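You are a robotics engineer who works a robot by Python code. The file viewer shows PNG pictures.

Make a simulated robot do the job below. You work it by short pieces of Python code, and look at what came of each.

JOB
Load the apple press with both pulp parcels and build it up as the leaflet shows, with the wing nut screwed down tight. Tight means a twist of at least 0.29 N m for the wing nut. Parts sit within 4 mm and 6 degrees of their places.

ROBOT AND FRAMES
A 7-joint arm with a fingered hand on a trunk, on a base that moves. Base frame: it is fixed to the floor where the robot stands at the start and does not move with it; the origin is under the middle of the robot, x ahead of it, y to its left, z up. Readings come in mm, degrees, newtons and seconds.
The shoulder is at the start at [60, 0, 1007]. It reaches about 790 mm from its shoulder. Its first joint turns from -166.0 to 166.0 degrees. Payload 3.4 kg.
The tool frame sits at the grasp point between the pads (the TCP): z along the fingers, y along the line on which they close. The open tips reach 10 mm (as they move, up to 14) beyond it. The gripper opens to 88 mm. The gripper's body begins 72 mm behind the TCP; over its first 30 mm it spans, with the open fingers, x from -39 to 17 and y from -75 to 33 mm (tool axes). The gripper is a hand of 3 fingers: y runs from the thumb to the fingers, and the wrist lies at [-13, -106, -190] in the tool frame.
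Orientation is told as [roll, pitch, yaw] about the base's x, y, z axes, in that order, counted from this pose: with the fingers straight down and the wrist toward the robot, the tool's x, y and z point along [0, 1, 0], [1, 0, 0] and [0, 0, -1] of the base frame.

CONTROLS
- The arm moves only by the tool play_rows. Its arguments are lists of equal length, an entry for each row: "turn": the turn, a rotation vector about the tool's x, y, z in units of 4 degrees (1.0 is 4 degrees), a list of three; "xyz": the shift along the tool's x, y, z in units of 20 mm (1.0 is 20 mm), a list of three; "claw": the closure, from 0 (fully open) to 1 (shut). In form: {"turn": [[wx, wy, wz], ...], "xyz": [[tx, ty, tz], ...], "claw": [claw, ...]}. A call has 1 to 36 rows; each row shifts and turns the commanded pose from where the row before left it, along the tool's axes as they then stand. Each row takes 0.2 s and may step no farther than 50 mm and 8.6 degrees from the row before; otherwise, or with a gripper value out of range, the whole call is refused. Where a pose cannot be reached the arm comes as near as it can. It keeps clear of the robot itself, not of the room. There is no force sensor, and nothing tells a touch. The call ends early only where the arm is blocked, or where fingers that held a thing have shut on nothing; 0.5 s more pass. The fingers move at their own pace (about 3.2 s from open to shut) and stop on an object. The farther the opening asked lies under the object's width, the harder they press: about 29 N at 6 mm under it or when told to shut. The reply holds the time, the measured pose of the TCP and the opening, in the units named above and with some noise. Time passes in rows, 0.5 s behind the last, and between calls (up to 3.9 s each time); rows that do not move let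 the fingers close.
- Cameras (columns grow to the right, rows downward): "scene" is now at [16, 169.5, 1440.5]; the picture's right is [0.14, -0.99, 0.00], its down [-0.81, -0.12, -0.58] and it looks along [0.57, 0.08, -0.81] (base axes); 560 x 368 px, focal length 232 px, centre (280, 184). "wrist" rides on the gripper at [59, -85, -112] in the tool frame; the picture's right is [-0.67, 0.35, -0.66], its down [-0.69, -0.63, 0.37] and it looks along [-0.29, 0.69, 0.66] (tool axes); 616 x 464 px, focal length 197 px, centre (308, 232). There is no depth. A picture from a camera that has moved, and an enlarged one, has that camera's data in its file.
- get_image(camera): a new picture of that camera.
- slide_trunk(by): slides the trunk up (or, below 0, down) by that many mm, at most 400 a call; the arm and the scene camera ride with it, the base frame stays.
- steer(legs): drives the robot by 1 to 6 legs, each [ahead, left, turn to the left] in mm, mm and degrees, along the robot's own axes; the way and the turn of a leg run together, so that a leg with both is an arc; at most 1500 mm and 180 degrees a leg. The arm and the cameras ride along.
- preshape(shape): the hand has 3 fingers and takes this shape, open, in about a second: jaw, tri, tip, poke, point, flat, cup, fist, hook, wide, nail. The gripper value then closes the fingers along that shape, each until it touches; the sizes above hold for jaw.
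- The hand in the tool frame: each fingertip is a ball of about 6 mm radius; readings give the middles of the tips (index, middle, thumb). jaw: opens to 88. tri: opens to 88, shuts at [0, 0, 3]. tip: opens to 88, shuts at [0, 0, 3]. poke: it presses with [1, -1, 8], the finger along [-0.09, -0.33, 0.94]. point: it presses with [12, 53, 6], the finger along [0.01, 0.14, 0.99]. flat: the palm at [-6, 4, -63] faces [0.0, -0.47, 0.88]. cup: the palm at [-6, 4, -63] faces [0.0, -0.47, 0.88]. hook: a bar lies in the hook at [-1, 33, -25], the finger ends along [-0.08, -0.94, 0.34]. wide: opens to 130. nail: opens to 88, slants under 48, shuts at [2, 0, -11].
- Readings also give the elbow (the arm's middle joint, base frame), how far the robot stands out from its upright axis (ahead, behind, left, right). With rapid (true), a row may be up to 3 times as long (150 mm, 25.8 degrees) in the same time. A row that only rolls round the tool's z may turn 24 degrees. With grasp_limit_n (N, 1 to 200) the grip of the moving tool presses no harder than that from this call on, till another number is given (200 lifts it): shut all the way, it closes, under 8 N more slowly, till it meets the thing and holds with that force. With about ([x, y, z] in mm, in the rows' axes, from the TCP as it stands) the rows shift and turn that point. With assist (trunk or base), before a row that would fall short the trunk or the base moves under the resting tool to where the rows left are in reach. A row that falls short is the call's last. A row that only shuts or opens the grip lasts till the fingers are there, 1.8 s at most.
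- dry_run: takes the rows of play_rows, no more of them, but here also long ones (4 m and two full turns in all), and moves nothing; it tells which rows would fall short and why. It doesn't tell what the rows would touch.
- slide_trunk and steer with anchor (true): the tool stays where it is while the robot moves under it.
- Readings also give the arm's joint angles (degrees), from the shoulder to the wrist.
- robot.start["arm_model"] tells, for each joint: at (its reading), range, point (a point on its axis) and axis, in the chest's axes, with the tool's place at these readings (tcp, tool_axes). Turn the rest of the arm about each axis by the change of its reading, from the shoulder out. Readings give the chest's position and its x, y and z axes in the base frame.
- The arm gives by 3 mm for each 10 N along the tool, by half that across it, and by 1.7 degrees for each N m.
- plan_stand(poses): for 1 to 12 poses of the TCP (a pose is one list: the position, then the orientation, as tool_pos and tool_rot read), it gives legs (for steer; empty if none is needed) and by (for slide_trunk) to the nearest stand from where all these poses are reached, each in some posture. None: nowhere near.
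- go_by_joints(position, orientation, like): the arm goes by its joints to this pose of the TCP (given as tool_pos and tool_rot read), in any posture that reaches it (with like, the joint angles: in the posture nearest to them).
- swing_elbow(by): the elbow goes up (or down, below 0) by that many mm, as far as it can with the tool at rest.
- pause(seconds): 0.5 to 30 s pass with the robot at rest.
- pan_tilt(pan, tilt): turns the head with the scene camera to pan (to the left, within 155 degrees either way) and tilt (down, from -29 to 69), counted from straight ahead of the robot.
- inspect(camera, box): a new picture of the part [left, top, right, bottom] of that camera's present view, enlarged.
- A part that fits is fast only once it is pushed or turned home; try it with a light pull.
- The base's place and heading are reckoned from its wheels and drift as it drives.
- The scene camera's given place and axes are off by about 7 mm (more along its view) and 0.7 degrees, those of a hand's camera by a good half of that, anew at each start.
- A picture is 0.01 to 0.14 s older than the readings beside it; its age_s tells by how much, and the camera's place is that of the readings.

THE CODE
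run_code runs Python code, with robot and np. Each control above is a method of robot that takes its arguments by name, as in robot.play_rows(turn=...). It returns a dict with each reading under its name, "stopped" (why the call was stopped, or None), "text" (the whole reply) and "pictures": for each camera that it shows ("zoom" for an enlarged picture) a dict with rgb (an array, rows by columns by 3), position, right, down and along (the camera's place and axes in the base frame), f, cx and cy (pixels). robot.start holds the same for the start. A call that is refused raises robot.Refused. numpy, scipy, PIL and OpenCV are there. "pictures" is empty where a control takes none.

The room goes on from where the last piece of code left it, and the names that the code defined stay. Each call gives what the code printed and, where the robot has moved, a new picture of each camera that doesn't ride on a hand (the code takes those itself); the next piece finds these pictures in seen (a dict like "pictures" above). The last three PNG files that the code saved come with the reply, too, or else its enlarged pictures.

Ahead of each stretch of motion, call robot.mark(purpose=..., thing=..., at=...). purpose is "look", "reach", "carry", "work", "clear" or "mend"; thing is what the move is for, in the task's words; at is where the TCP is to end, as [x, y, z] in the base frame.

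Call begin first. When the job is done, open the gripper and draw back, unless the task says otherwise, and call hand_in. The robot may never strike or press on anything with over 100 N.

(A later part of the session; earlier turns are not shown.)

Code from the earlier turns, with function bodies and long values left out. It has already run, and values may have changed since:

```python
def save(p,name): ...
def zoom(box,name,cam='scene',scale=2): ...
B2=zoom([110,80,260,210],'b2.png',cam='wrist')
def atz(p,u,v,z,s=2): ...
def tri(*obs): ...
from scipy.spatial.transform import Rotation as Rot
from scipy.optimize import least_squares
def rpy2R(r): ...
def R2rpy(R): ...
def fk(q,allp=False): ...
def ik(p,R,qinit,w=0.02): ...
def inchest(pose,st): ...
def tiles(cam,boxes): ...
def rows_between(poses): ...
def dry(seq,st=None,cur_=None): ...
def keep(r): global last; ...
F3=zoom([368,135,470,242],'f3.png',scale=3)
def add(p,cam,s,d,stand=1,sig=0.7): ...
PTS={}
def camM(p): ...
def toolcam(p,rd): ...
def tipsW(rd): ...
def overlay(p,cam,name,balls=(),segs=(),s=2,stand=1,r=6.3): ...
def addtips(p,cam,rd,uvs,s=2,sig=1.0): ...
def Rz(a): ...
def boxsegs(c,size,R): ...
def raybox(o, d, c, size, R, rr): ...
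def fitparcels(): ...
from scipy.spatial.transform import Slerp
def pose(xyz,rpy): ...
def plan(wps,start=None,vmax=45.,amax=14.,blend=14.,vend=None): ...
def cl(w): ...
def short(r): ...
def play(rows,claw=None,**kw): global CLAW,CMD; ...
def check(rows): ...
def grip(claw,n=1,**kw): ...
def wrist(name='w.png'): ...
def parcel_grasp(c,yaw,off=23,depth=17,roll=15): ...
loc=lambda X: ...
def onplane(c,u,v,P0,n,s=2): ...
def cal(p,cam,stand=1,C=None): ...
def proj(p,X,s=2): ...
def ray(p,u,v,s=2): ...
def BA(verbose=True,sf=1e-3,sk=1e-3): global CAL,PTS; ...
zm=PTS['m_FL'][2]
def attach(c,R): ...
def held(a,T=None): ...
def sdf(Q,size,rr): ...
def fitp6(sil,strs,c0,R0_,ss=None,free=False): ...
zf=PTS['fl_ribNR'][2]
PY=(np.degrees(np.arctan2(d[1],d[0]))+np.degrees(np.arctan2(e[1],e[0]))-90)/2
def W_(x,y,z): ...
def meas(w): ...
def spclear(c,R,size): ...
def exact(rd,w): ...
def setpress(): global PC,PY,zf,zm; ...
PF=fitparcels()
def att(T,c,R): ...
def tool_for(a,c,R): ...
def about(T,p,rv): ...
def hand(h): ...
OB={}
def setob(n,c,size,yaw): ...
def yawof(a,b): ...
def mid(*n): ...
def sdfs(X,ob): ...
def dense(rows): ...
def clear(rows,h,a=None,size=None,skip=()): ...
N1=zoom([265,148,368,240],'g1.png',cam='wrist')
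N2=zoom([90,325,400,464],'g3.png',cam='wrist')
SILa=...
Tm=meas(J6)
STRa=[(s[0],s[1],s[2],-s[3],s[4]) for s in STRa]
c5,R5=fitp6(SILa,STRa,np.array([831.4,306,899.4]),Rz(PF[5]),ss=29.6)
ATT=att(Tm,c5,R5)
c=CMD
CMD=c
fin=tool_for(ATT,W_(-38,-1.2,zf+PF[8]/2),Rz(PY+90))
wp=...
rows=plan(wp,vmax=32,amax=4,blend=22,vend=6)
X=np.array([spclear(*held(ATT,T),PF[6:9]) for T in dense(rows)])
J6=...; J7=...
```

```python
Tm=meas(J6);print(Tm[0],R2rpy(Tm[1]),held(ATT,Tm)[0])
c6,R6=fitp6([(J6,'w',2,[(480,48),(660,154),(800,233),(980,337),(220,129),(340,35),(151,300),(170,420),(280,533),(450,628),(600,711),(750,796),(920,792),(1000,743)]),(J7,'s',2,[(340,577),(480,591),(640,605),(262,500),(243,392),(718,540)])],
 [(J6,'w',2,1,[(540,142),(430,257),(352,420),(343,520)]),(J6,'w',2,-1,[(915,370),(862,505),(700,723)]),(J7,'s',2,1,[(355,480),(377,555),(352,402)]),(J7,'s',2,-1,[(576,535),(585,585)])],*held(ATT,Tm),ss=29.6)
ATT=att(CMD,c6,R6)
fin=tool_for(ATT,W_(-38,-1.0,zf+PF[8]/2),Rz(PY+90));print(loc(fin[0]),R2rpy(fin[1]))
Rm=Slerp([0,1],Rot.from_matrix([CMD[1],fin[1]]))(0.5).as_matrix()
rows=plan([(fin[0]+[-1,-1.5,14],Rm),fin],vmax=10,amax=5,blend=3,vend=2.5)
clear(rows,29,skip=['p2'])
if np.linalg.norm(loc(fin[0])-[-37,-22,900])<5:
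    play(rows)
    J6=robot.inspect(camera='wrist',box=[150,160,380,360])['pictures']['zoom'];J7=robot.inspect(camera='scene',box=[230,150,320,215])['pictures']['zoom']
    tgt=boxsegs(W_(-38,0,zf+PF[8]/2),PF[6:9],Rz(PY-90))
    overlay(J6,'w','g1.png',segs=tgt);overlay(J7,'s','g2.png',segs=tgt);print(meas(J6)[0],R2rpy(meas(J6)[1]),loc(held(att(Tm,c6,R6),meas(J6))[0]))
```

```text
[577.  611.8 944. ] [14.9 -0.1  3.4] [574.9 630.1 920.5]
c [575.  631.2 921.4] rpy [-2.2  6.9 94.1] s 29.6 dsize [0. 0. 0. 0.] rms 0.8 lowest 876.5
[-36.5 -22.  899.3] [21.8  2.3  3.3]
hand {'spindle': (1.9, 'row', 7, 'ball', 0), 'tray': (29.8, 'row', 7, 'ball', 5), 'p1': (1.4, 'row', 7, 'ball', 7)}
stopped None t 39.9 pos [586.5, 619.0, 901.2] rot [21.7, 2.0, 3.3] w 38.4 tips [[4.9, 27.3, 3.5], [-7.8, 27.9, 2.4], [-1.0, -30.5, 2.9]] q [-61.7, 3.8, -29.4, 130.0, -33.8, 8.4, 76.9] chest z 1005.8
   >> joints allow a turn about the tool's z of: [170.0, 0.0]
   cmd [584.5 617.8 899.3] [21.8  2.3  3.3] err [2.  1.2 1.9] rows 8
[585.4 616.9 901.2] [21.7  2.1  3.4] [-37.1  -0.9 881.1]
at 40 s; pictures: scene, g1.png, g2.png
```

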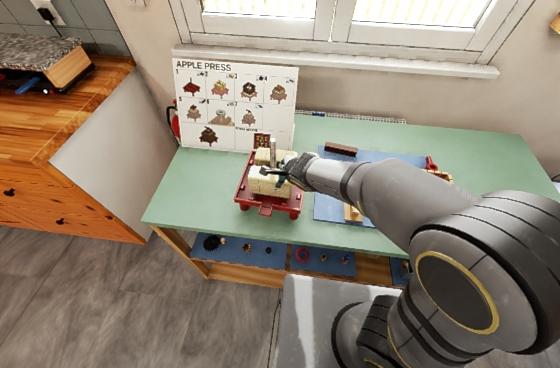

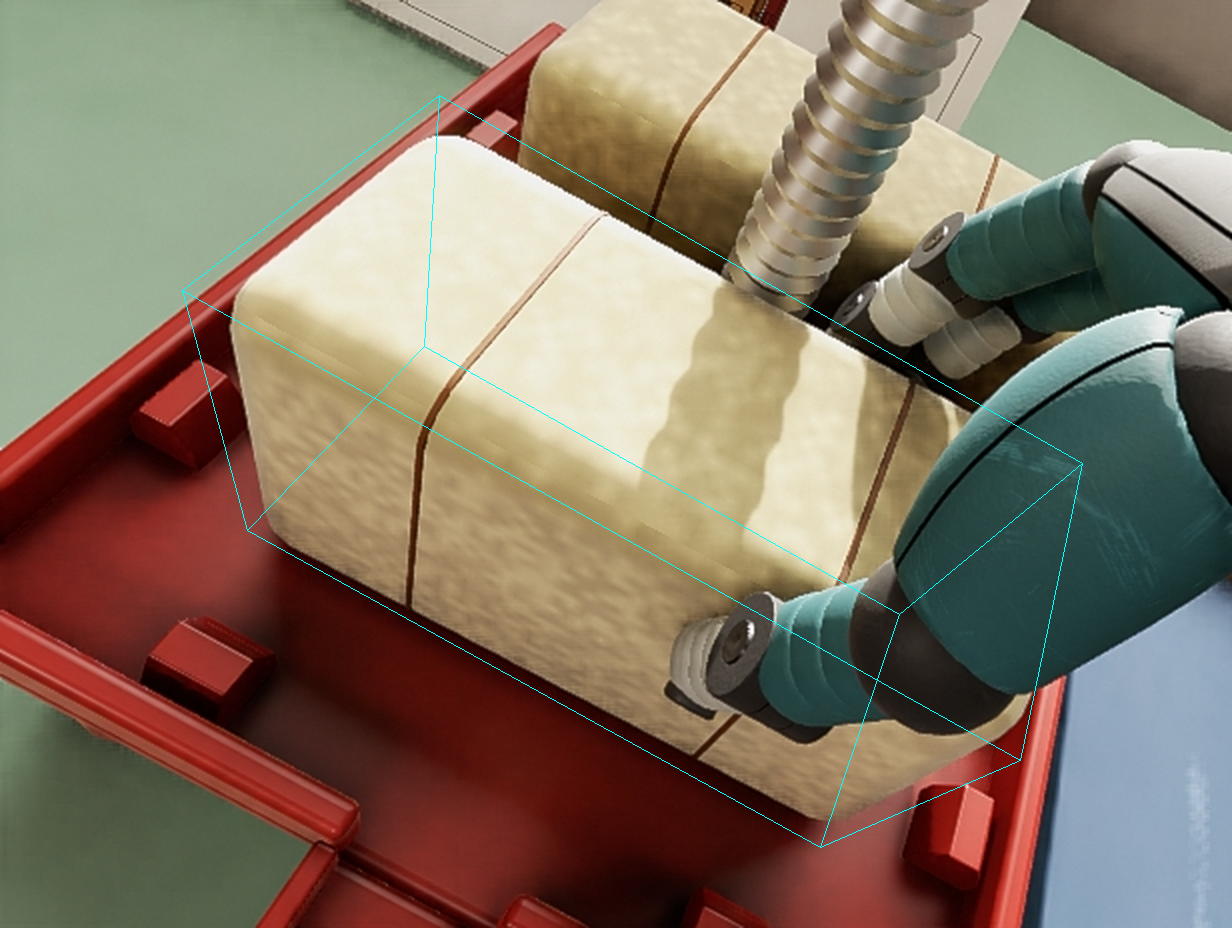

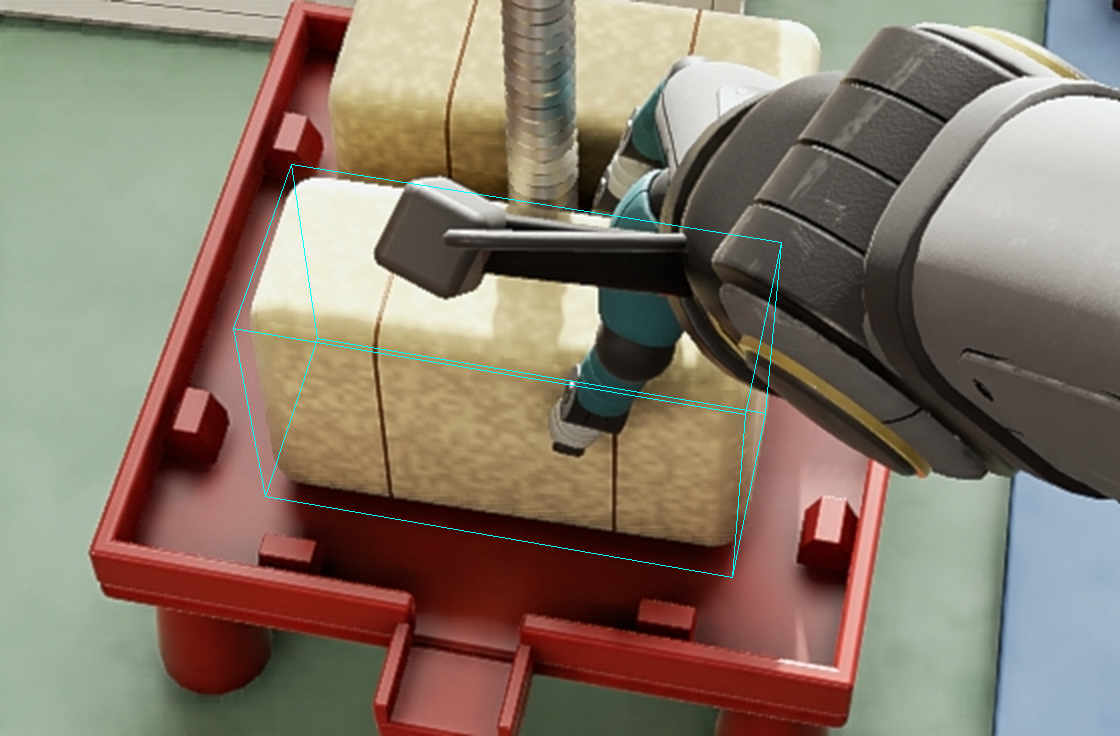

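```python
c7,R7=fitp6([(J6,'w',2,[(500,155),(660,240),(950,398),(290,235),(380,169),(243,400),(262,490),(340,573),(480,642),(600,705),(750,786),(900,786),(980,740)]),(J7,'s',2,[(340,491),(480,511),(660,537),(262,385),(268,255),(350,180),(748,470)])],
 [(J6,'w',2,1,[(570,246),(480,346),(418,490),(411,570)]),(J6,'w',2,-1,[(895,430),(855,545),(715,737)]),(J7,'s',2,1,[(380,390),(389,470),(384,300)]),(J7,'s',2,-1,[(615,460),(614,510)])],W_(-38,0,zf+PF[8]/2),Rz(PY+90),ss=29.6)
print(loc(c7),PY+90)
```

```text
c [582.1 638.7 881.1] rpy [ 0.5 -0.2 95.3] s 29.6 dsize [0. 0. 0. 0.] rms 0.61 lowest 842.9
[-37.5  -1.  881.1] 93.68449696855873
at 40 s; pictures: none, as the robot has not moved
```

```python
fin2=about((CMD[0]+[-0.6,0.6,-2.8],CMD[1]),c7,np.array([0,0,-1.0]))
setob('p2',W_(-38,-.5,zf+38),PF[6:9],PY+90)
BKc=mid('bk_NL','bk_NR','bk_FL','bk_FR');BKy=np.mean([yawof('bk_NL','bk_FL'),yawof('bk_NR','bk_FR'),yawof('bk_NR','bk_NL')-90,yawof('h_NR','h_NL')-90,yawof('h_NL','h_FL')])
print(BKc,BKy,{k:Rz(BKy).T@(PTS[k]-BKc) for k in('bk_NL','bk_NR','bk_FL','bk_FR','h_NL','h_NR','h_FL','h2_NL')})
BH=BKc[2]-zm
del OB['basket']
for n,dx,dy,sx,sy in(('bN',-73,0,10,155),('bF',73,0,10,155),('bL',0,73,155,10),('bR',0,-73,155,10)): setob(n,BKc+Rz(BKy)@[dx,dy,-BH/2],[sx,sy,BH],BKy)
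Rg=rpy2R([0,-13,BKy+90]);gb=(BKc+Rz(BKy)@[-1,-73,-16.5]-Rg@[0,0,3],Rg);print(gb[0])
c=CMD;CMD=fin2
out=[(CMD[0]+[-1,-12,42],CMD[1]),pose([600,500,975],[12,0,25]),(gb[0]+[0,25,85],gb[1]),(gb[0]+[0,0,50],gb[1]),gb]
rowsB=plan(out,blend=12,vend=6);clear(rowsB[:5],35);clear(rowsB,24,skip=['p1','p2','spindle']);CMD=c;check(rowsB)
check(rowsB+plan([(gb[0]+[0,0,60],Rg),(gb[0]+[-10,150,240],Rg),(W_(0,-73,1125),Rg),(W_(0,-73,927),Rg)],start=gb))
```

```text
[666.7 200.5 891.2] 4.687234656115422 {'bk_NL': array([-68.5,  68.1,  -0. ]), 'bk_NR': array([-68.3, -68. ,   0.2]), 'bk_FL': array([67.7, 68.4,  0. ]), 'bk_FR': array([ 69.1, -68.5,  -0.2]), 'h_NL': array([-77.8,  78.3, -13.7]), 'h_NR': array([-77.7, -77.6, -13.7]), 'h_FL': array([ 77.4,  78.2, -13.8]), 'h2_NL': array([-78.1,  77.9, -65.3])}
[671.8 127.  877.6]
hand {'spindle': (2.7, 'row', 0, 'ball', 0), 'tray': (29.6, 'row', 0, 'ball', 5), 'p1': (0.8, 'row', 0, 'ball', 6), 'p2': (0.8, 'row', 1, 'ball', 5)}
hand {'tray': (30.0, 'row', 0, 'ball', 5), 'bR': (11.4, 'row', 18, 'ball', 10)}
21 rows: every row is in reach
42 rows: every row is in reach
at 40 s; pictures: scene
```

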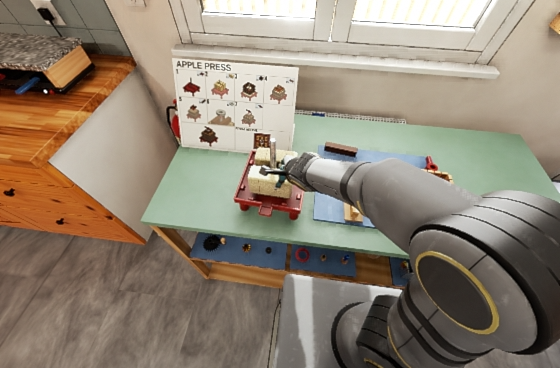

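```python
play(plan([fin2],amax=3))
robot.mark(purpose='clear',thing='second pulp parcel',at=out[0][0].tolist())
grip(cl(59),1)
robot.mark(purpose='reach',thing='basket',at=gb[0].tolist())
rowsB=plan(out,blend=12,amax=9,vend=6)
play(rowsB,[cl(59)]*5+[cl(34)]*(len(rowsB)-5))
W6=wrist();print(meas(W6)[0],R2rpy(meas(W6)[1]))
J7=zoom([230,135,320,215],'g2.png')
```

```text
stopped None t 40.9 pos [586.1, 618.4, 899.4] rot [21.8, 2.1, 2.1] w 38.4 tips [[4.9, 27.4, 4.2], [-7.8, 27.9, 2.4], [-1.0, -30.5, 2.9]] q [-64.5, 4.0, -31.6, 130.3, -39.4, 8.5, 83.9] chest z 1006.8
   >> joints allow a turn about the tool's z of: [170.0, 0.0]
   cmd [583.5 618.4 896.5] [21.8  2.3  2.3] err [2.6 0.  2.9] rows 2
stopped None t 43.0 pos [582.8, 617.7, 898.2] rot [21.9, 2.2, 2.2] w 61.9 tips [[5.1, 35.3, 4.4], [-10.3, 40.1, 2.9], [0.2, -36.3, 2.5]] q [-64.6, 4.1, -31.5, 130.5, -39.2, 8.4, 84.1] chest z 1006.8
   >> joints allow a turn about the tool's z of: [170.0, 0.0]
   cmd [583.5 618.4 896.5] [21.8  2.3  2.3] err [-0.7 -0.7  1.7] rows 1
stopped None t 48.5 pos [673.3, 127.5, 877.7] rot [0.1, -13.2, 94.7] w 32.2 tips [[5.8, 23.2, 3.4], [-10.2, 22.7, 4.4], [0.2, -23.1, 2.3]] q [-113.3, -76.8, -115.1, 40.7, -17.0, 107.0, -112.6] chest z 1006.6
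   >> joints allow a turn about the tool's z of: [130.0, -10.0]
   cmd [671.8 127.  877.6] [  0.  -13.   94.7] err [1.5 0.5 0.1] rows 21
[673.1 125.6 877.1] [ -0.  -13.1  94.7]
at 49 s; pictures: scene, w.png, g2.png
```

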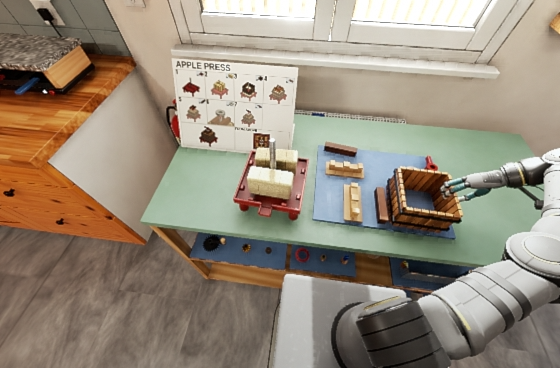

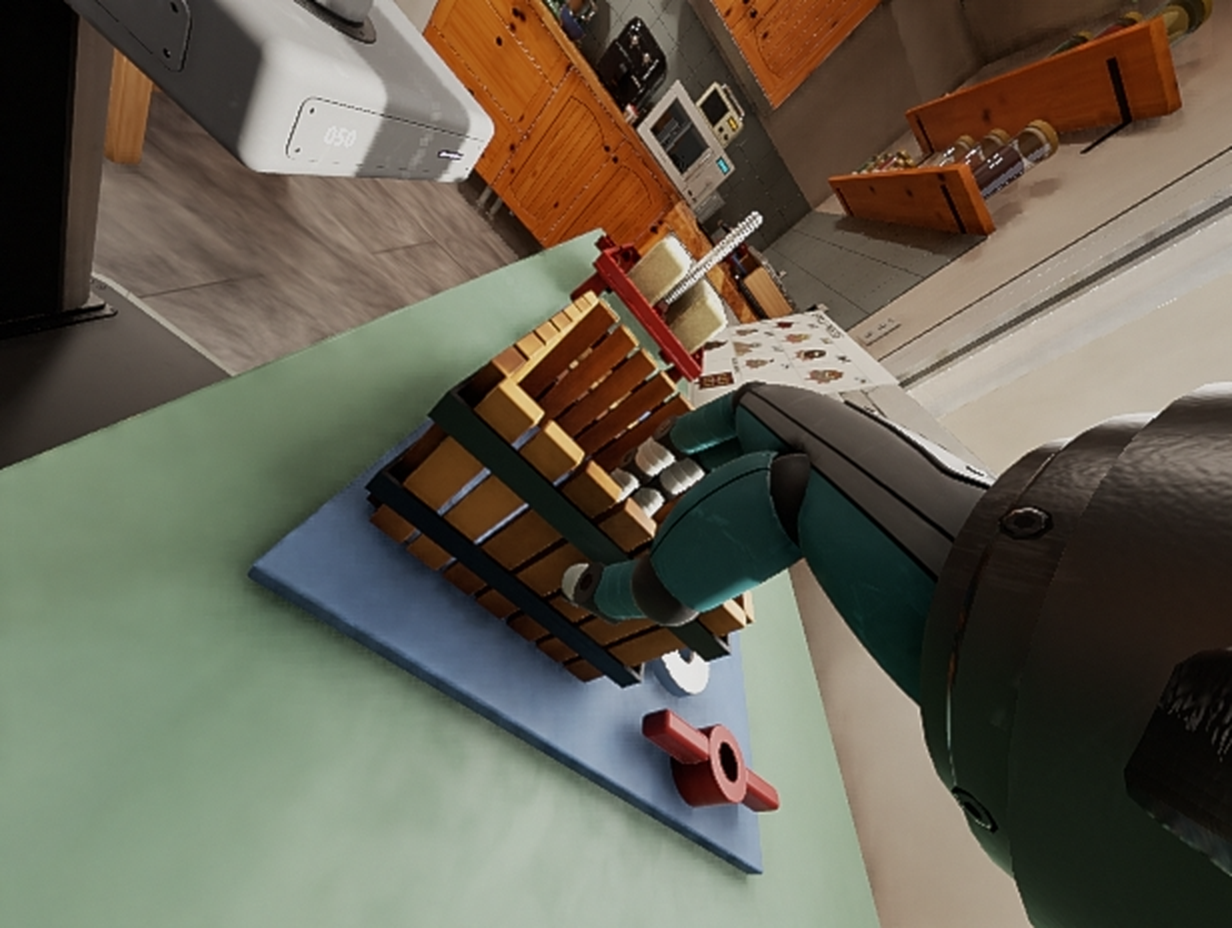

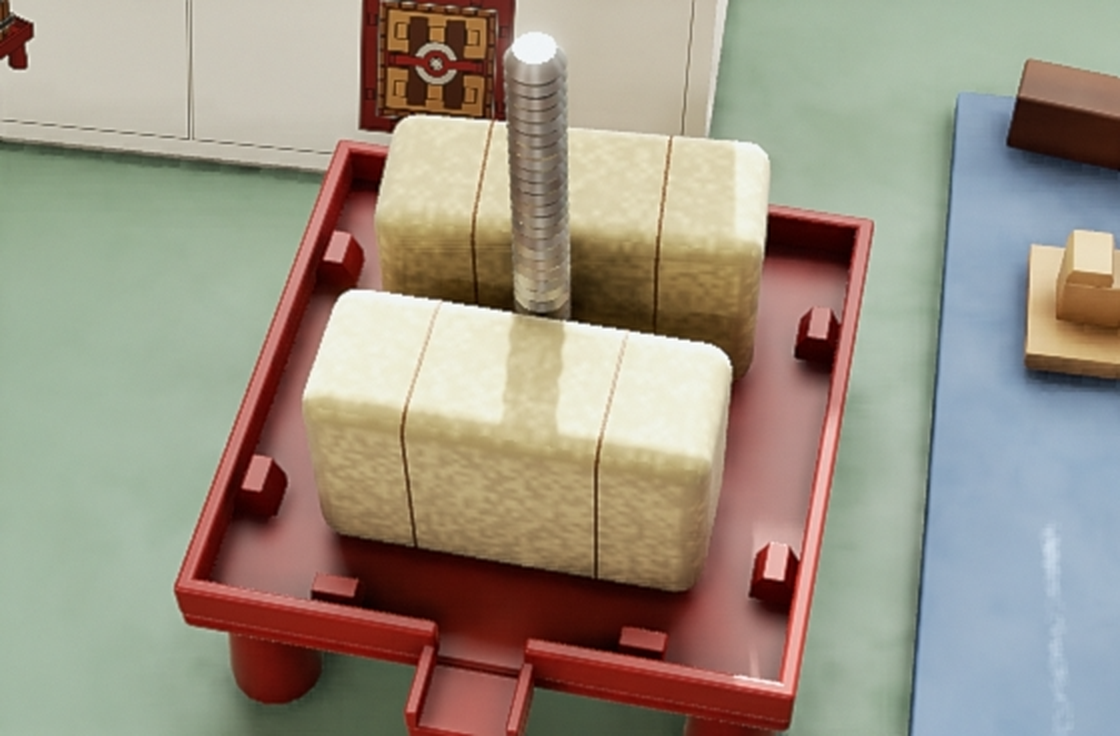

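```python
N3=zoom([285,100,388,195],'g1.png',cam='wrist');N4=zoom([290,300,410,440],'g2.png',cam='wrist');N5=zoom([375,150,480,240],'g3.png')
print(last)
```

```text
{'stopped': None, 'time_s': 48.5, 'tool_pos': [673.3, 127.5, 877.7], 'tool_rot': [0.1, -13.2, 94.7], 'gripper_width': 32.2, 'shape': 'jaw', 'fingertips': [[5.8, 23.2, 3.4], [-10.2, 22.7, 4.4], [0.2, -23.1, 2.3]], 'joint angles': [-113.3, -76.8, -115.1, 40.7, -17.0, 107.0, -112.6], 'elbow': [422.4, 129.3, 1051.8], "joints allow a turn about the tool's z of": [130.0, -10.0], 'trunk travel left (down, up)': [-480.0, 110.0], 'robot x, y, heading': [206.3, 328.0, 7.3], 'stands out': [492.0, 254.0, 259.0, 464.0], 'chest position': [205.0, 327.8, 1006.6], 'chest axes': [[0.9914, 0.1307, 0.0002], [-0.1307, 0.9914, 0.0003], [-0.0002, -0.0003, 1.0]], 'head pan, tilt': [8.2, 54.5]}
at 49 s; pictures: g1.png, g2.png, g3.png
```

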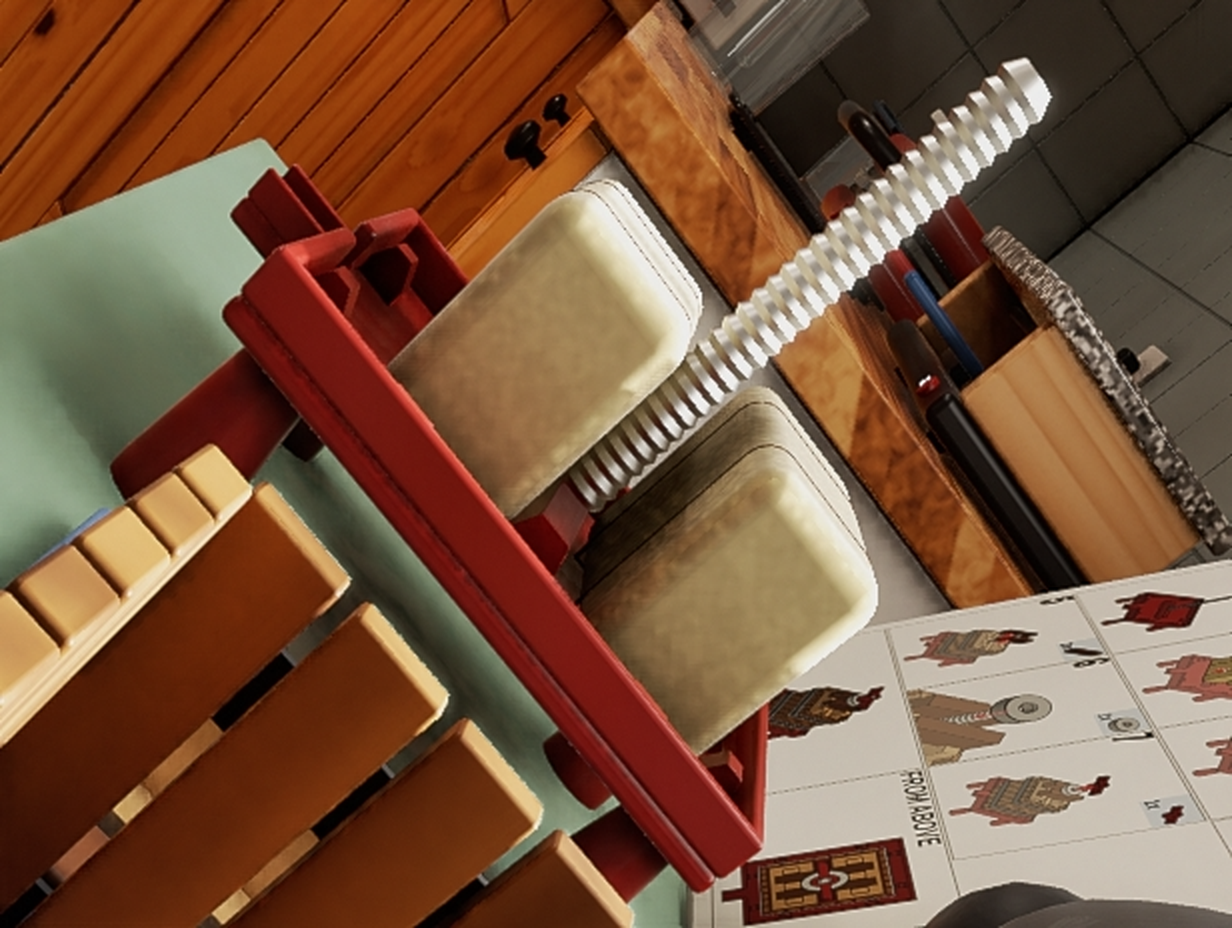

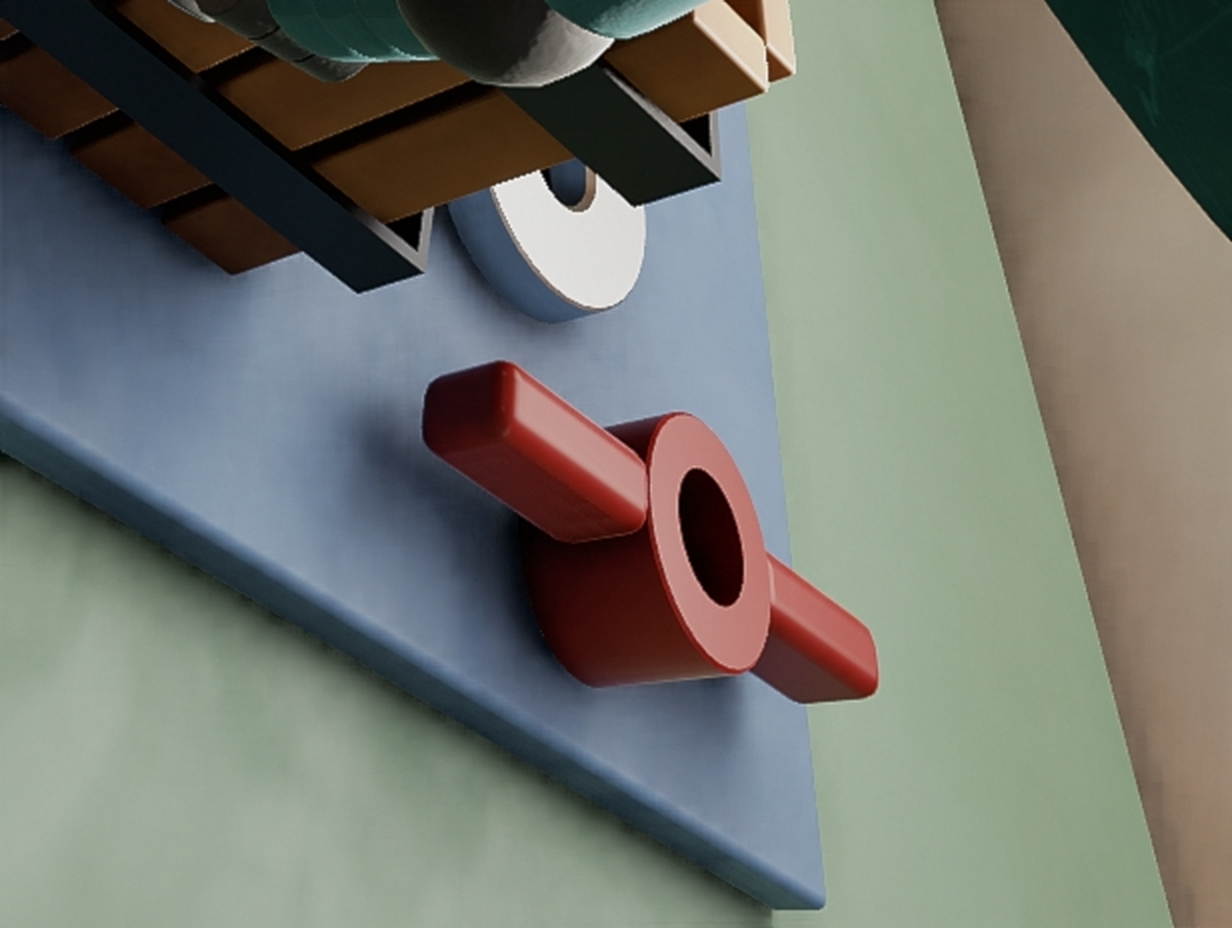

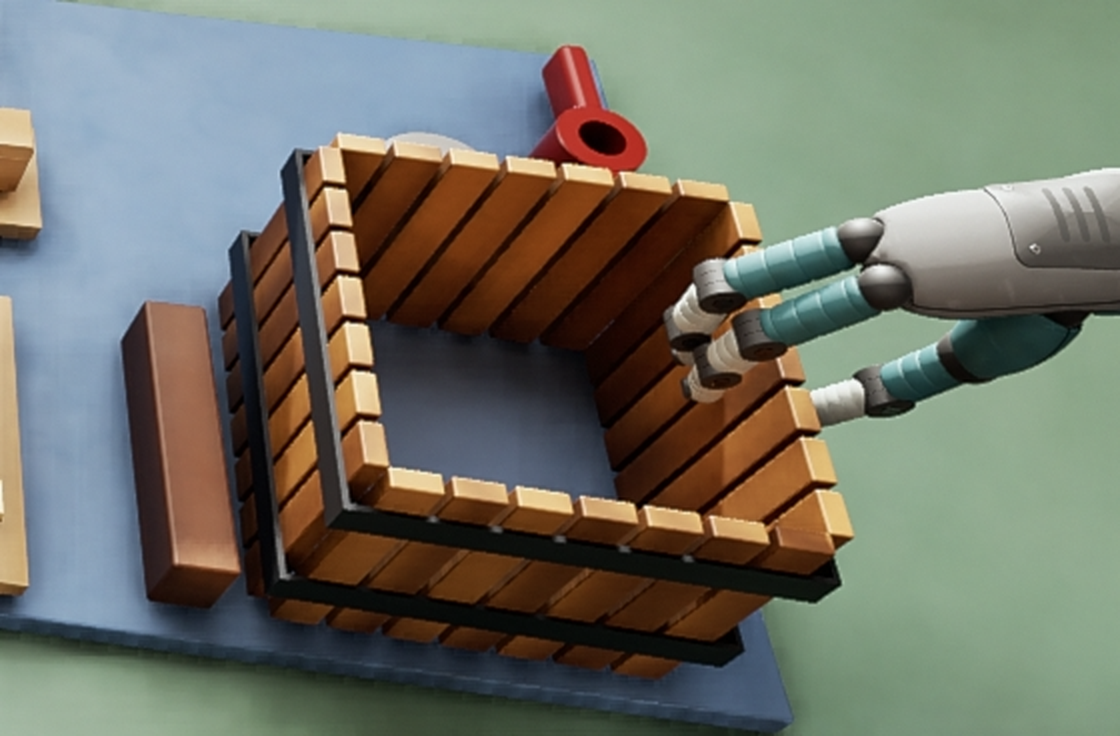

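```python
print(proj(cal(N3,'w'),PTS['sp_top']),proj(cal(N4,'w'),PTS['nut']),proj(cal(J7,'s'),PTS['sp_top']))
add(N3,'w',2,{'sp_top':(1039,77)},sig=1);add(N4,'w',2,{'nut':(712,536),'m_FR':(826,908),'bk_FR':(765,45)},sig=1.2)
BA(False);setpress()
cF,RF=fitp6([(J7,'s',2,[(400,296),(480,308),(670,337),(380,542),(500,562),(650,587),(313,460),(322,335),(722,460),(707,550)]),(N3,'w',2,[(430,323),(520,238),(655,229),(685,270),(540,494),(640,409)])],
 [(J7,'s',2,1,[(428,335),(411,385),(405,460),(412,520)]),(J7,'s',2,-1,[(620,370),(605,425),(597,490),(596,550)])],W_(-38,0,zf+38),Rz(PY+90),ss=29.6)
cR,RR=fitp6([(J7,'s',2,[(450,117),(620,131),(710,139),(384,160),(379,250),(769,200),(760,300)]),(N3,'w',2,[(730,733),(830,655),(700,437),(810,441)])],
 [(J7,'s',2,1,[(486,150),(478,190),(473,240),(476,290)]),(J7,'s',2,-1,[(668,160),(662,210),(658,260),(655,315)])],W_(38,0,zf+38),Rz(PY+90),ss=29.6)
print(loc(cF),loc(cR))
grip(1.0,4)
BK0=(BKc-[0,0,BH/2],Rz(BKy));ATT=att(CMD,*BK0)
robot.mark(purpose='carry',thing='basket',at=W_(0,-73,927).tolist())
play(plan([(CMD[0]+[0,5,32],CMD[1])],vmax=9,amax=2,vend=6))
def bksegs(c,R):
    S=[]
    for h,z in((68.3,BH/2),(77.9,BH/2-13.7),(77.9,BH/2-65.3),(76,-BH/2)): S.append([c+R@[a*h,b*h,z] for a,b in((1,1),(1,-1),(-1,-1),(-1,1),(1,1))])
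    return S
J6=robot.inspect(camera='wrist',box=[160,130,400,360])['pictures']['zoom'];J7=robot.inspect(camera='scene',box=[375,145,485,240])['pictures']['zoom']
overlay(J6,'w','g1.png',segs=bksegs(*held(ATT)));overlay(J7,'s','g2.png',segs=bksegs(*held(ATT)));print(meas(J6)[0],R2rpy(meas(J6)[1]))
```

```text
[1030.4   71.9] [702.6 518.5] [534.7  48.2]
{'s': array([-12.59,  -7.24,  12.34,  -0.48,   0.51,   0.33,   0.  ,   0.  ]), 'w': array([-2.08,  1.75, -2.27,  0.24,  0.23,  0.11,  0.  , -0.  ]), 'o': array([1.85, 2.43, 0.24])}
sd [0.6  0.62 0.44 0.05 0.05 0.03 0.   0.   0.24 0.26 0.28 0.04 0.03 0.03 0.   0.   0.39 0.61 0.04] pt sd [0.4  0.38 0.56] chi2 312.4 364
  out bk_FR w 1 [ 3.5 -1.2]
  out b2t_mNR s 0 [-2.4 -0.9]
  out m_FR w 0 [2.3 2. ]
  out sp_top w 1 [-3.7 -0.8]
  out nut w 1 [-2.2 -3.5]
  out m_FR w 1 [-2.2 -2.1]
{'m_FL': array([860.8, 533.1, 790.3]), 'sp_top': array([ 619. ,  642.3, 1015.1]), 'fl_ribNR': array([614.2, 580.2, 840. ]), 'b1p_NL': array([562. , 405.3, 802.8]), 'b1p_FL': array([691. , 420.1, 802.7]), 'rim_iNL': array([518.4, 729.9, 854.6]), 'rim_iNR': array([530.4, 541.5, 854.7]), 'rim_iFR': array([720.4, 554.2, 854.3])}
[3.8 3.7 3.9] [array([ 619. ,  642.3, 1015.1]), array([619.4, 642. , 854.5]), array([619.1, 642.4, 857.3])] 840.0450673377178 790.2819550481271
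c [582.8 640.3 876.3] rpy [ 0.5 -0.8 95.1] s 29.6 dsize [0. 0. 0. 0.] rms 0.49 lowest 837.5
c [666.2 644.9 875.7] rpy [-0.4 -0.  98.2] s 29.6 dsize [-0. -0. -0. -0.] rms 0.75 lowest 837.6
[-36.4   0.5 876.3] [ 47.2  -0.4 875.7]
stopped None t 50.7 pos [673.1, 127.8, 877.8] rot [0.1, -13.2, 94.7] w 0.6 tips [[4.8, 6.0, 4.6], [-12.2, 5.8, 3.0], [0.1, -10.4, 1.8]] q [-113.3, -76.7, -115.1, 40.9, -17.0, 106.9, -112.6] chest z 1006.5
   >> joints allow a turn about the tool's z of: [130.0, -10.0]
   cmd [671.8 127.  877.6] [  0.  -13.   94.7] err [1.3 0.8 0.2] rows 4
stopped None t 52.5 pos [672.7, 131.4, 910.1] rot [0.0, -12.6, 94.7] w 0.6 tips [[6.2, 6.4, 4.1], [-8.9, 6.2, 4.8], [0.1, -10.4, 1.8]] q [-112.9, -73.5, -113.2, 41.6, -16.0, 108.5, -109.7] chest z 1006.5
   >> joints allow a turn about the tool's z of: [250.0, 0.0]
   cmd [671.8 132.  909.6] [  0.  -13.   94.7] err [ 0.9 -0.6  0.5] rows 6
[672.5 131.9 910.3] [ -0.1 -12.7  94.6]
at 53 s; pictures: scene, g1.png, g2.png
```

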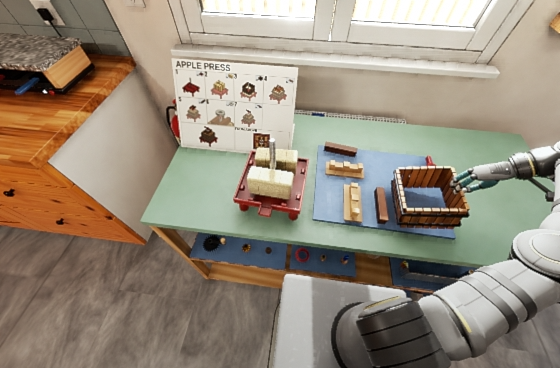

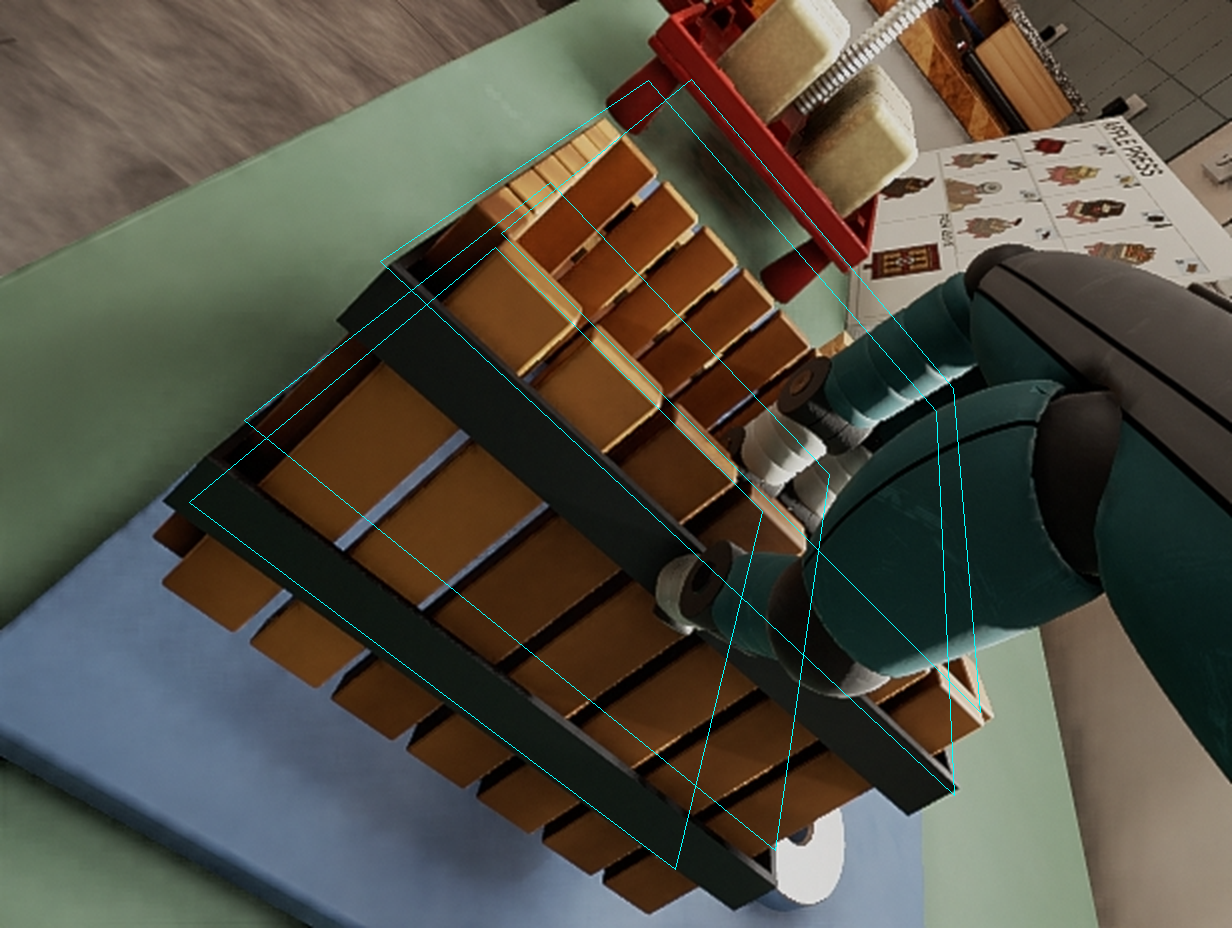

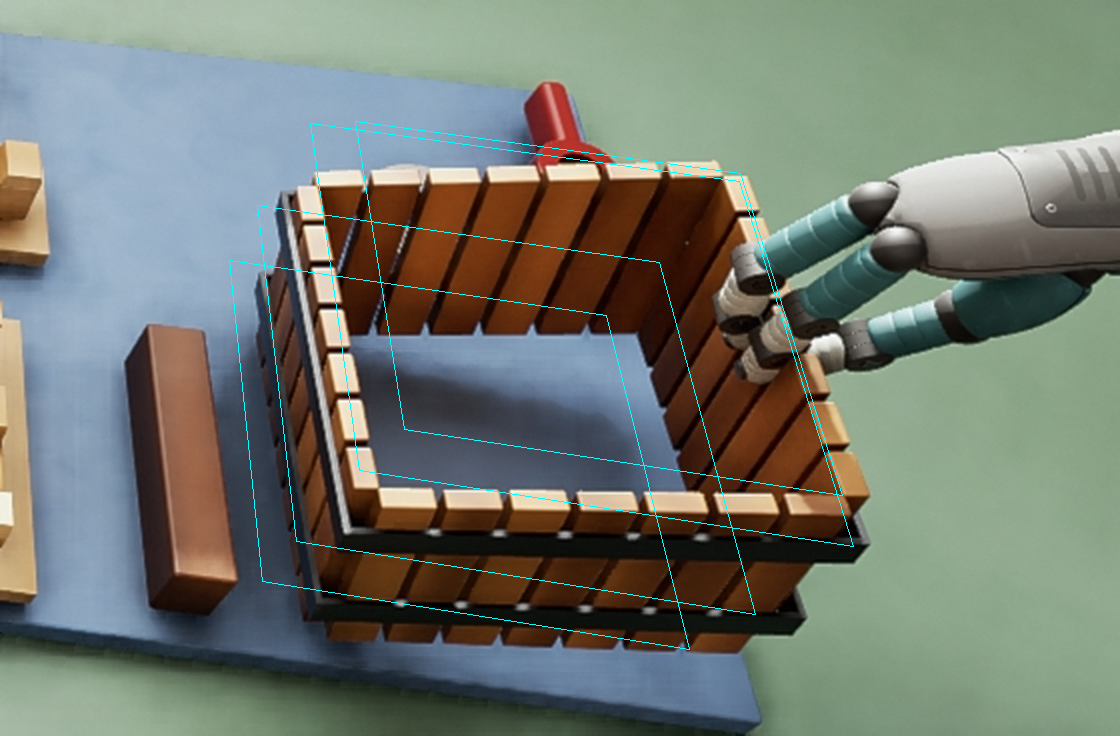

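```python
def fitpts(obs,c0,R0_,verbose=True):
    def f(x):
        c=c0+x[:3];R=Rot.from_rotvec(np.radians(x[3:6])).as_matrix()@R0_;res=[]
        for p,cam,s,L in obs:
            cc=cal(p,cam)
            for X,uv in L:
                o,d=ray(cc,*uv,s);res.append(np.cross(d,c+R@np.array(X,float)-o)*(1.5 if cam=='w' else 1))
        return np.concatenate(res)
    s=least_squares(f,np.zeros(6));c=c0+s.x[:3];R=Rot.from_rotvec(np.radians(s.x[3:6])).as_matrix()@R0_
    print('c',c,'rpy',Rot.from_matrix(R).as_euler('xyz',degrees=True),'res',np.linalg.norm(s.fun.reshape(-1,3),axis=1));return c,R
def bkp(k,n):
    h,z={'t':(68.3,BH/2),'h':(77.9,BH/2-13.7),'g':(77.9,BH/2-65.3)}[k];return (h*(1 if n[0]=='F' else -1),h*(1 if n[1]=='L' else -1),z)
cb,Rb=fitpts([(J6,'w',2,[(bkp('h','NR'),(390,260)),(bkp('h','FR'),(959,787)),(bkp('g','NR'),(207,456)),(bkp('g','FR'),(777,888)),(bkp('t','NR'),(507,234)),(bkp('t','NL'),(620,136))]),
 (J7,'s',2,[(bkp('t','FL'),(318,186)),(bkp('t','FR'),(721,175)),(bkp('t','NL'),(377,488)),(bkp('t','NR'),(843,494)),(bkp('h','FL'),(278,193)),(bkp('h','NL'),(344,534)),(bkp('h','NR'),(870,543))])],*held(ATT))
print('lowest',cb[2]-np.abs(Rb[2])@[76,76,BH/2],'tips',(tipsW(exact(last,J6))-cb)@Rb)
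J9=robot.inspect(camera='scene',box=[240,135,320,195])['pictures']['zoom'];J10=robot.inspect(camera='wrist',box=[285,105,388,200])['pictures']['zoom']
tg=boxsegs(W_(38,0,zf+PF[8]/2-1.5),PF[6:9],Rz(PY-90))+boxsegs(W_(-38,0,zf+PF[8]/2-1.5),PF[6:9],Rz(PY-90))
overlay(J9,'s','g1.png',segs=tg);overlay(J10,'w','g2.png',segs=tg)
```

```text
c [665.2 194.9 858.5] rpy [-12.9   1.2   6.7] res [0.5 0.5 1.4 0.5 0.6 2.2 0.9 0.6 0.6 0.7 1.4 1.3 1.1]
lowest 791.0703500157352 tips [[ -7.1 -65.6  35.3]
 [  8.  -66.1  34.7]
 [ -1.6 -82.   30.2]]
at 53 s; pictures: g1.png, g2.png
```

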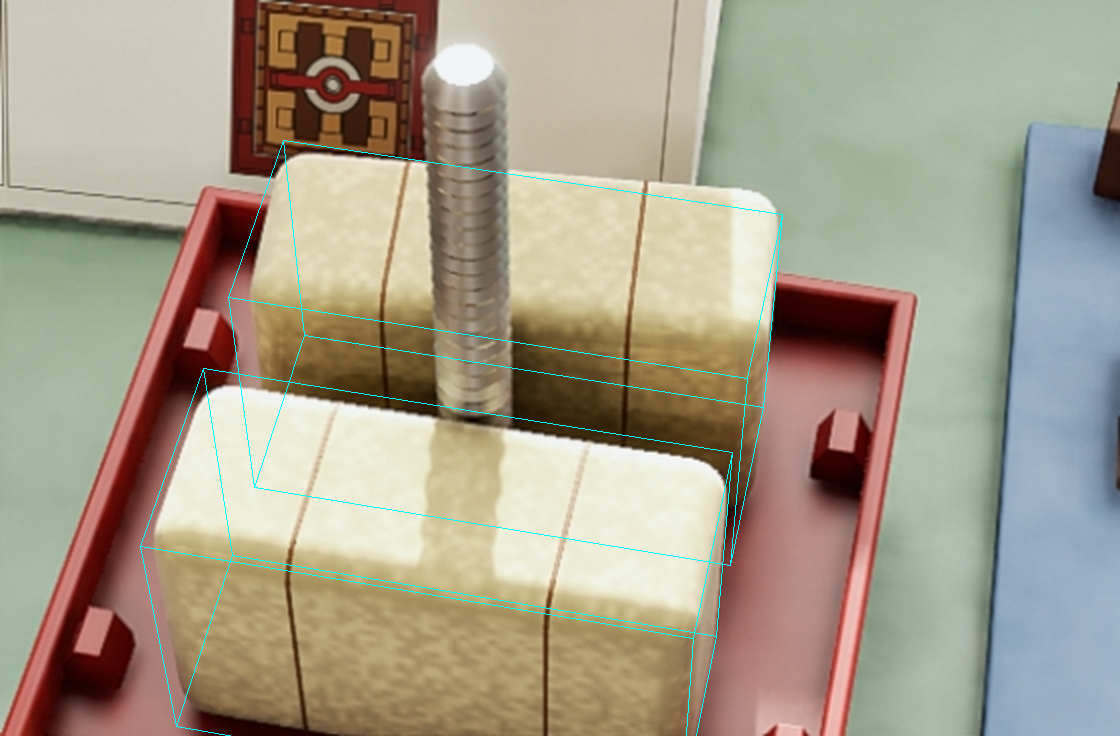

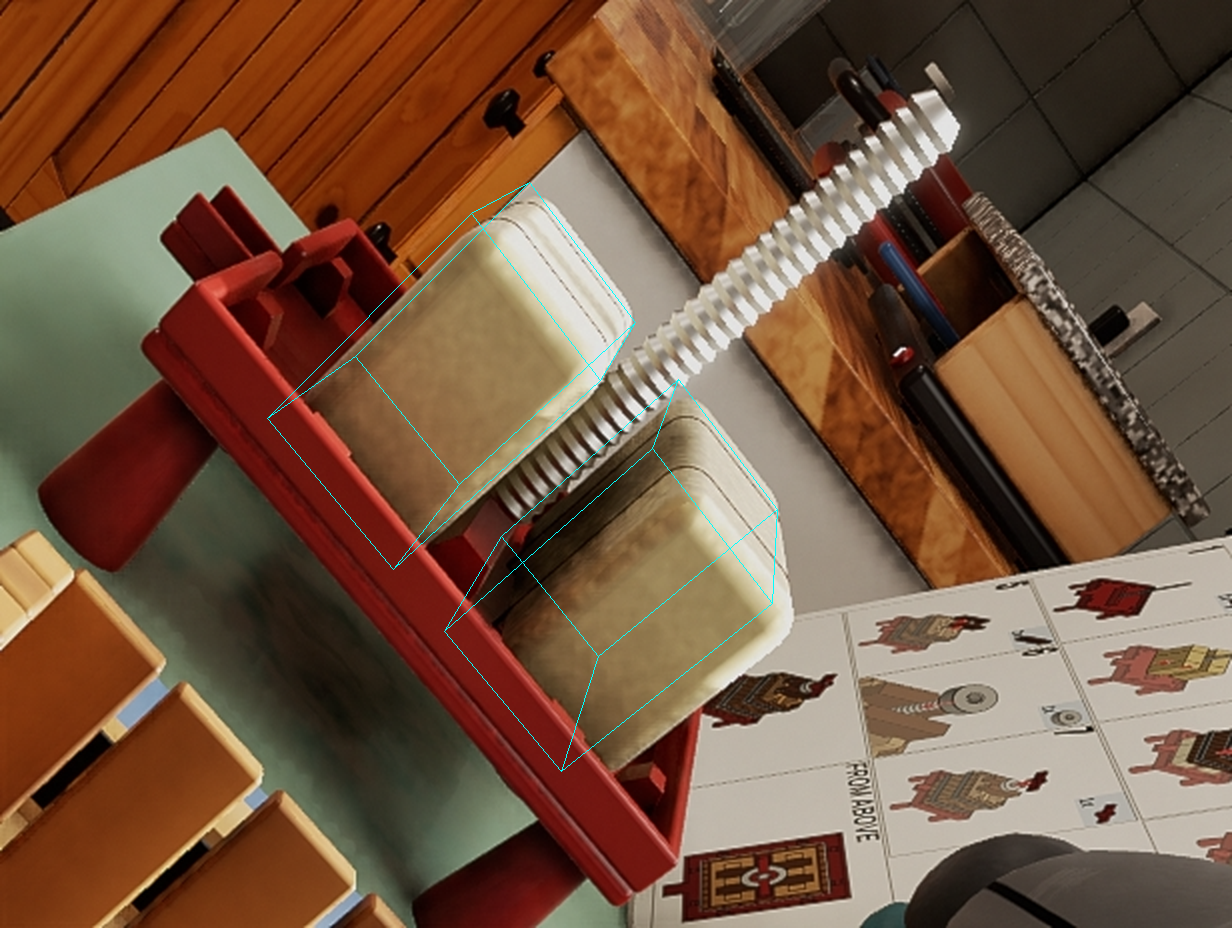

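```python
K1=zoom([280,215,410,320],'g1.png',cam='wrist');K2=zoom([445,158,515,204],'g2.png')
```

```text
at 53 s; pictures: g1.png, g2.png
```

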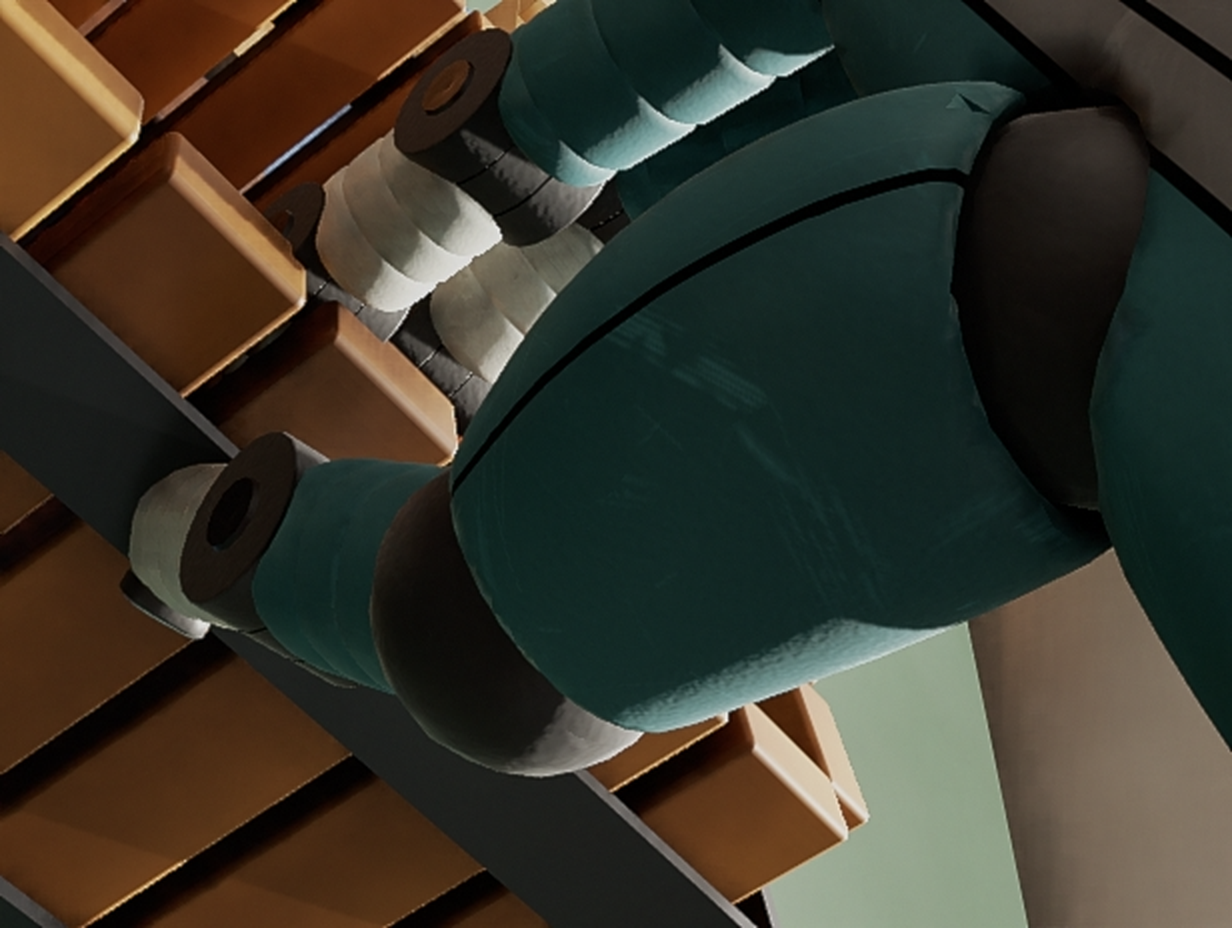

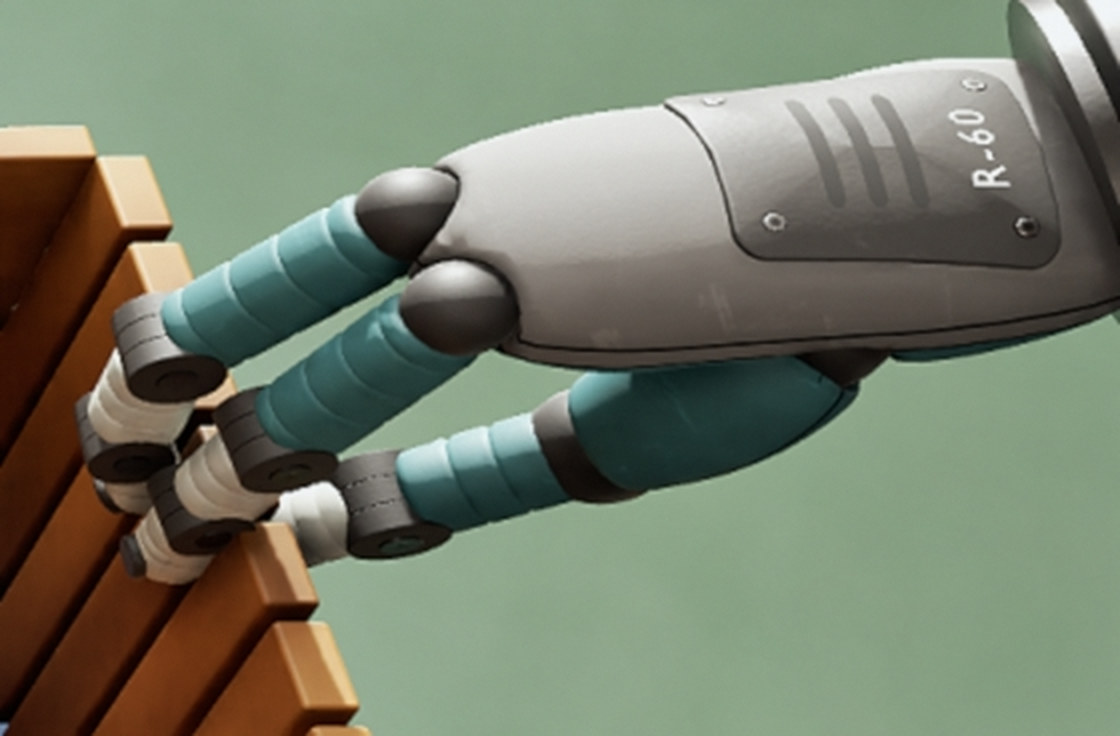

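```python
Te=meas(K1);cw=cal(K1,'w');cs=cal(K2,'s')
for n,a,b in [('tIPcap',(230,512),(399,545)),('tMCP',(540,612),(598,443)),('iPIPcap',(446,86),(289,474)),('iDIPcap',(277,228),(214,542))]:
    X,e=tri((cw,*a),(cs,*b));print(n,Te[1].T@(X-Te[0]),e)
setob('p1',np.r_[cR[:2],zf+37],PF[6:9],98.2);setob('p2',np.r_[cF[:2],zf+37],PF[6:9],95.1)
ptop=zf+PF[8]-1
Rm=rpy2R([15,0,8.2]);gm=(np.r_[cR[:2],ptop-11.5]-26*rpy2R([0,0,8.2])[:,0],Rm)
down=[(gb[0]+[0,0.5,0.5],gb[1])]
c=CMD;CMD=down[-1]
rowsM=plan([(gb[0]+[0,3,48],gb[1]),pose([675,230,975],[0,-8,85]),pose(gm[0]+[5,-90,75],[15,0,12]),(gm[0]+[0,-10,42],Rm),gm],blend=12,amax=9,vend=5)
clear(rowsM[:6],18);clear(rowsM[5:],39,skip=['bR']);CMD=c;check(down+rowsM)
Rg2=rpy2R([0,30,BKy-90]);gb2=(BKc+Rz(BKy)@[1.5,-65,-25]-Rg2@[0,-9,2.5],Rg2);print(gb2[0])
nxt=plan([(gm[0]+[0,-12,45],Rm),pose([675,480,985],[8,10,-25]),(gb2[0]+[0,10,90],Rg2),gb2],start=gm)
nx2=plan([(gb2[0]+[0,0,60],Rg2),(gb2[0]+[-10,150,250],Rg2),(W_(0,-73,1110),Rg2),(W_(0,-73,912),Rg2)],start=gb2)
check(down+rowsM+nxt+nx2)
```

```text
tIPcap [  8.8 -17.7 -14.3] [0.6, 0.6]
tMCP [  2.  -28.2 -42. ] [0.8, 0.8]
iPIPcap [ 15.1  18.  -28.1] [0.6, 0.6]
iDIPcap [13.9 12.2 -8.2] [1.0, 1.0]
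hand {'bR': (3.9, 'row', 1, 'ball', 10)}
hand {'spindle': (13.5, 'row', 17, 'ball', 10), 'p1': (5.3, 'row', 15, 'ball', 5), 'p2': (9.1, 'row', 17, 'ball', 11)}
24 rows: every row is in reach
[674.3 126.8 863.9]
64 rows: every row is in reach
at 53 s; pictures: scene
```

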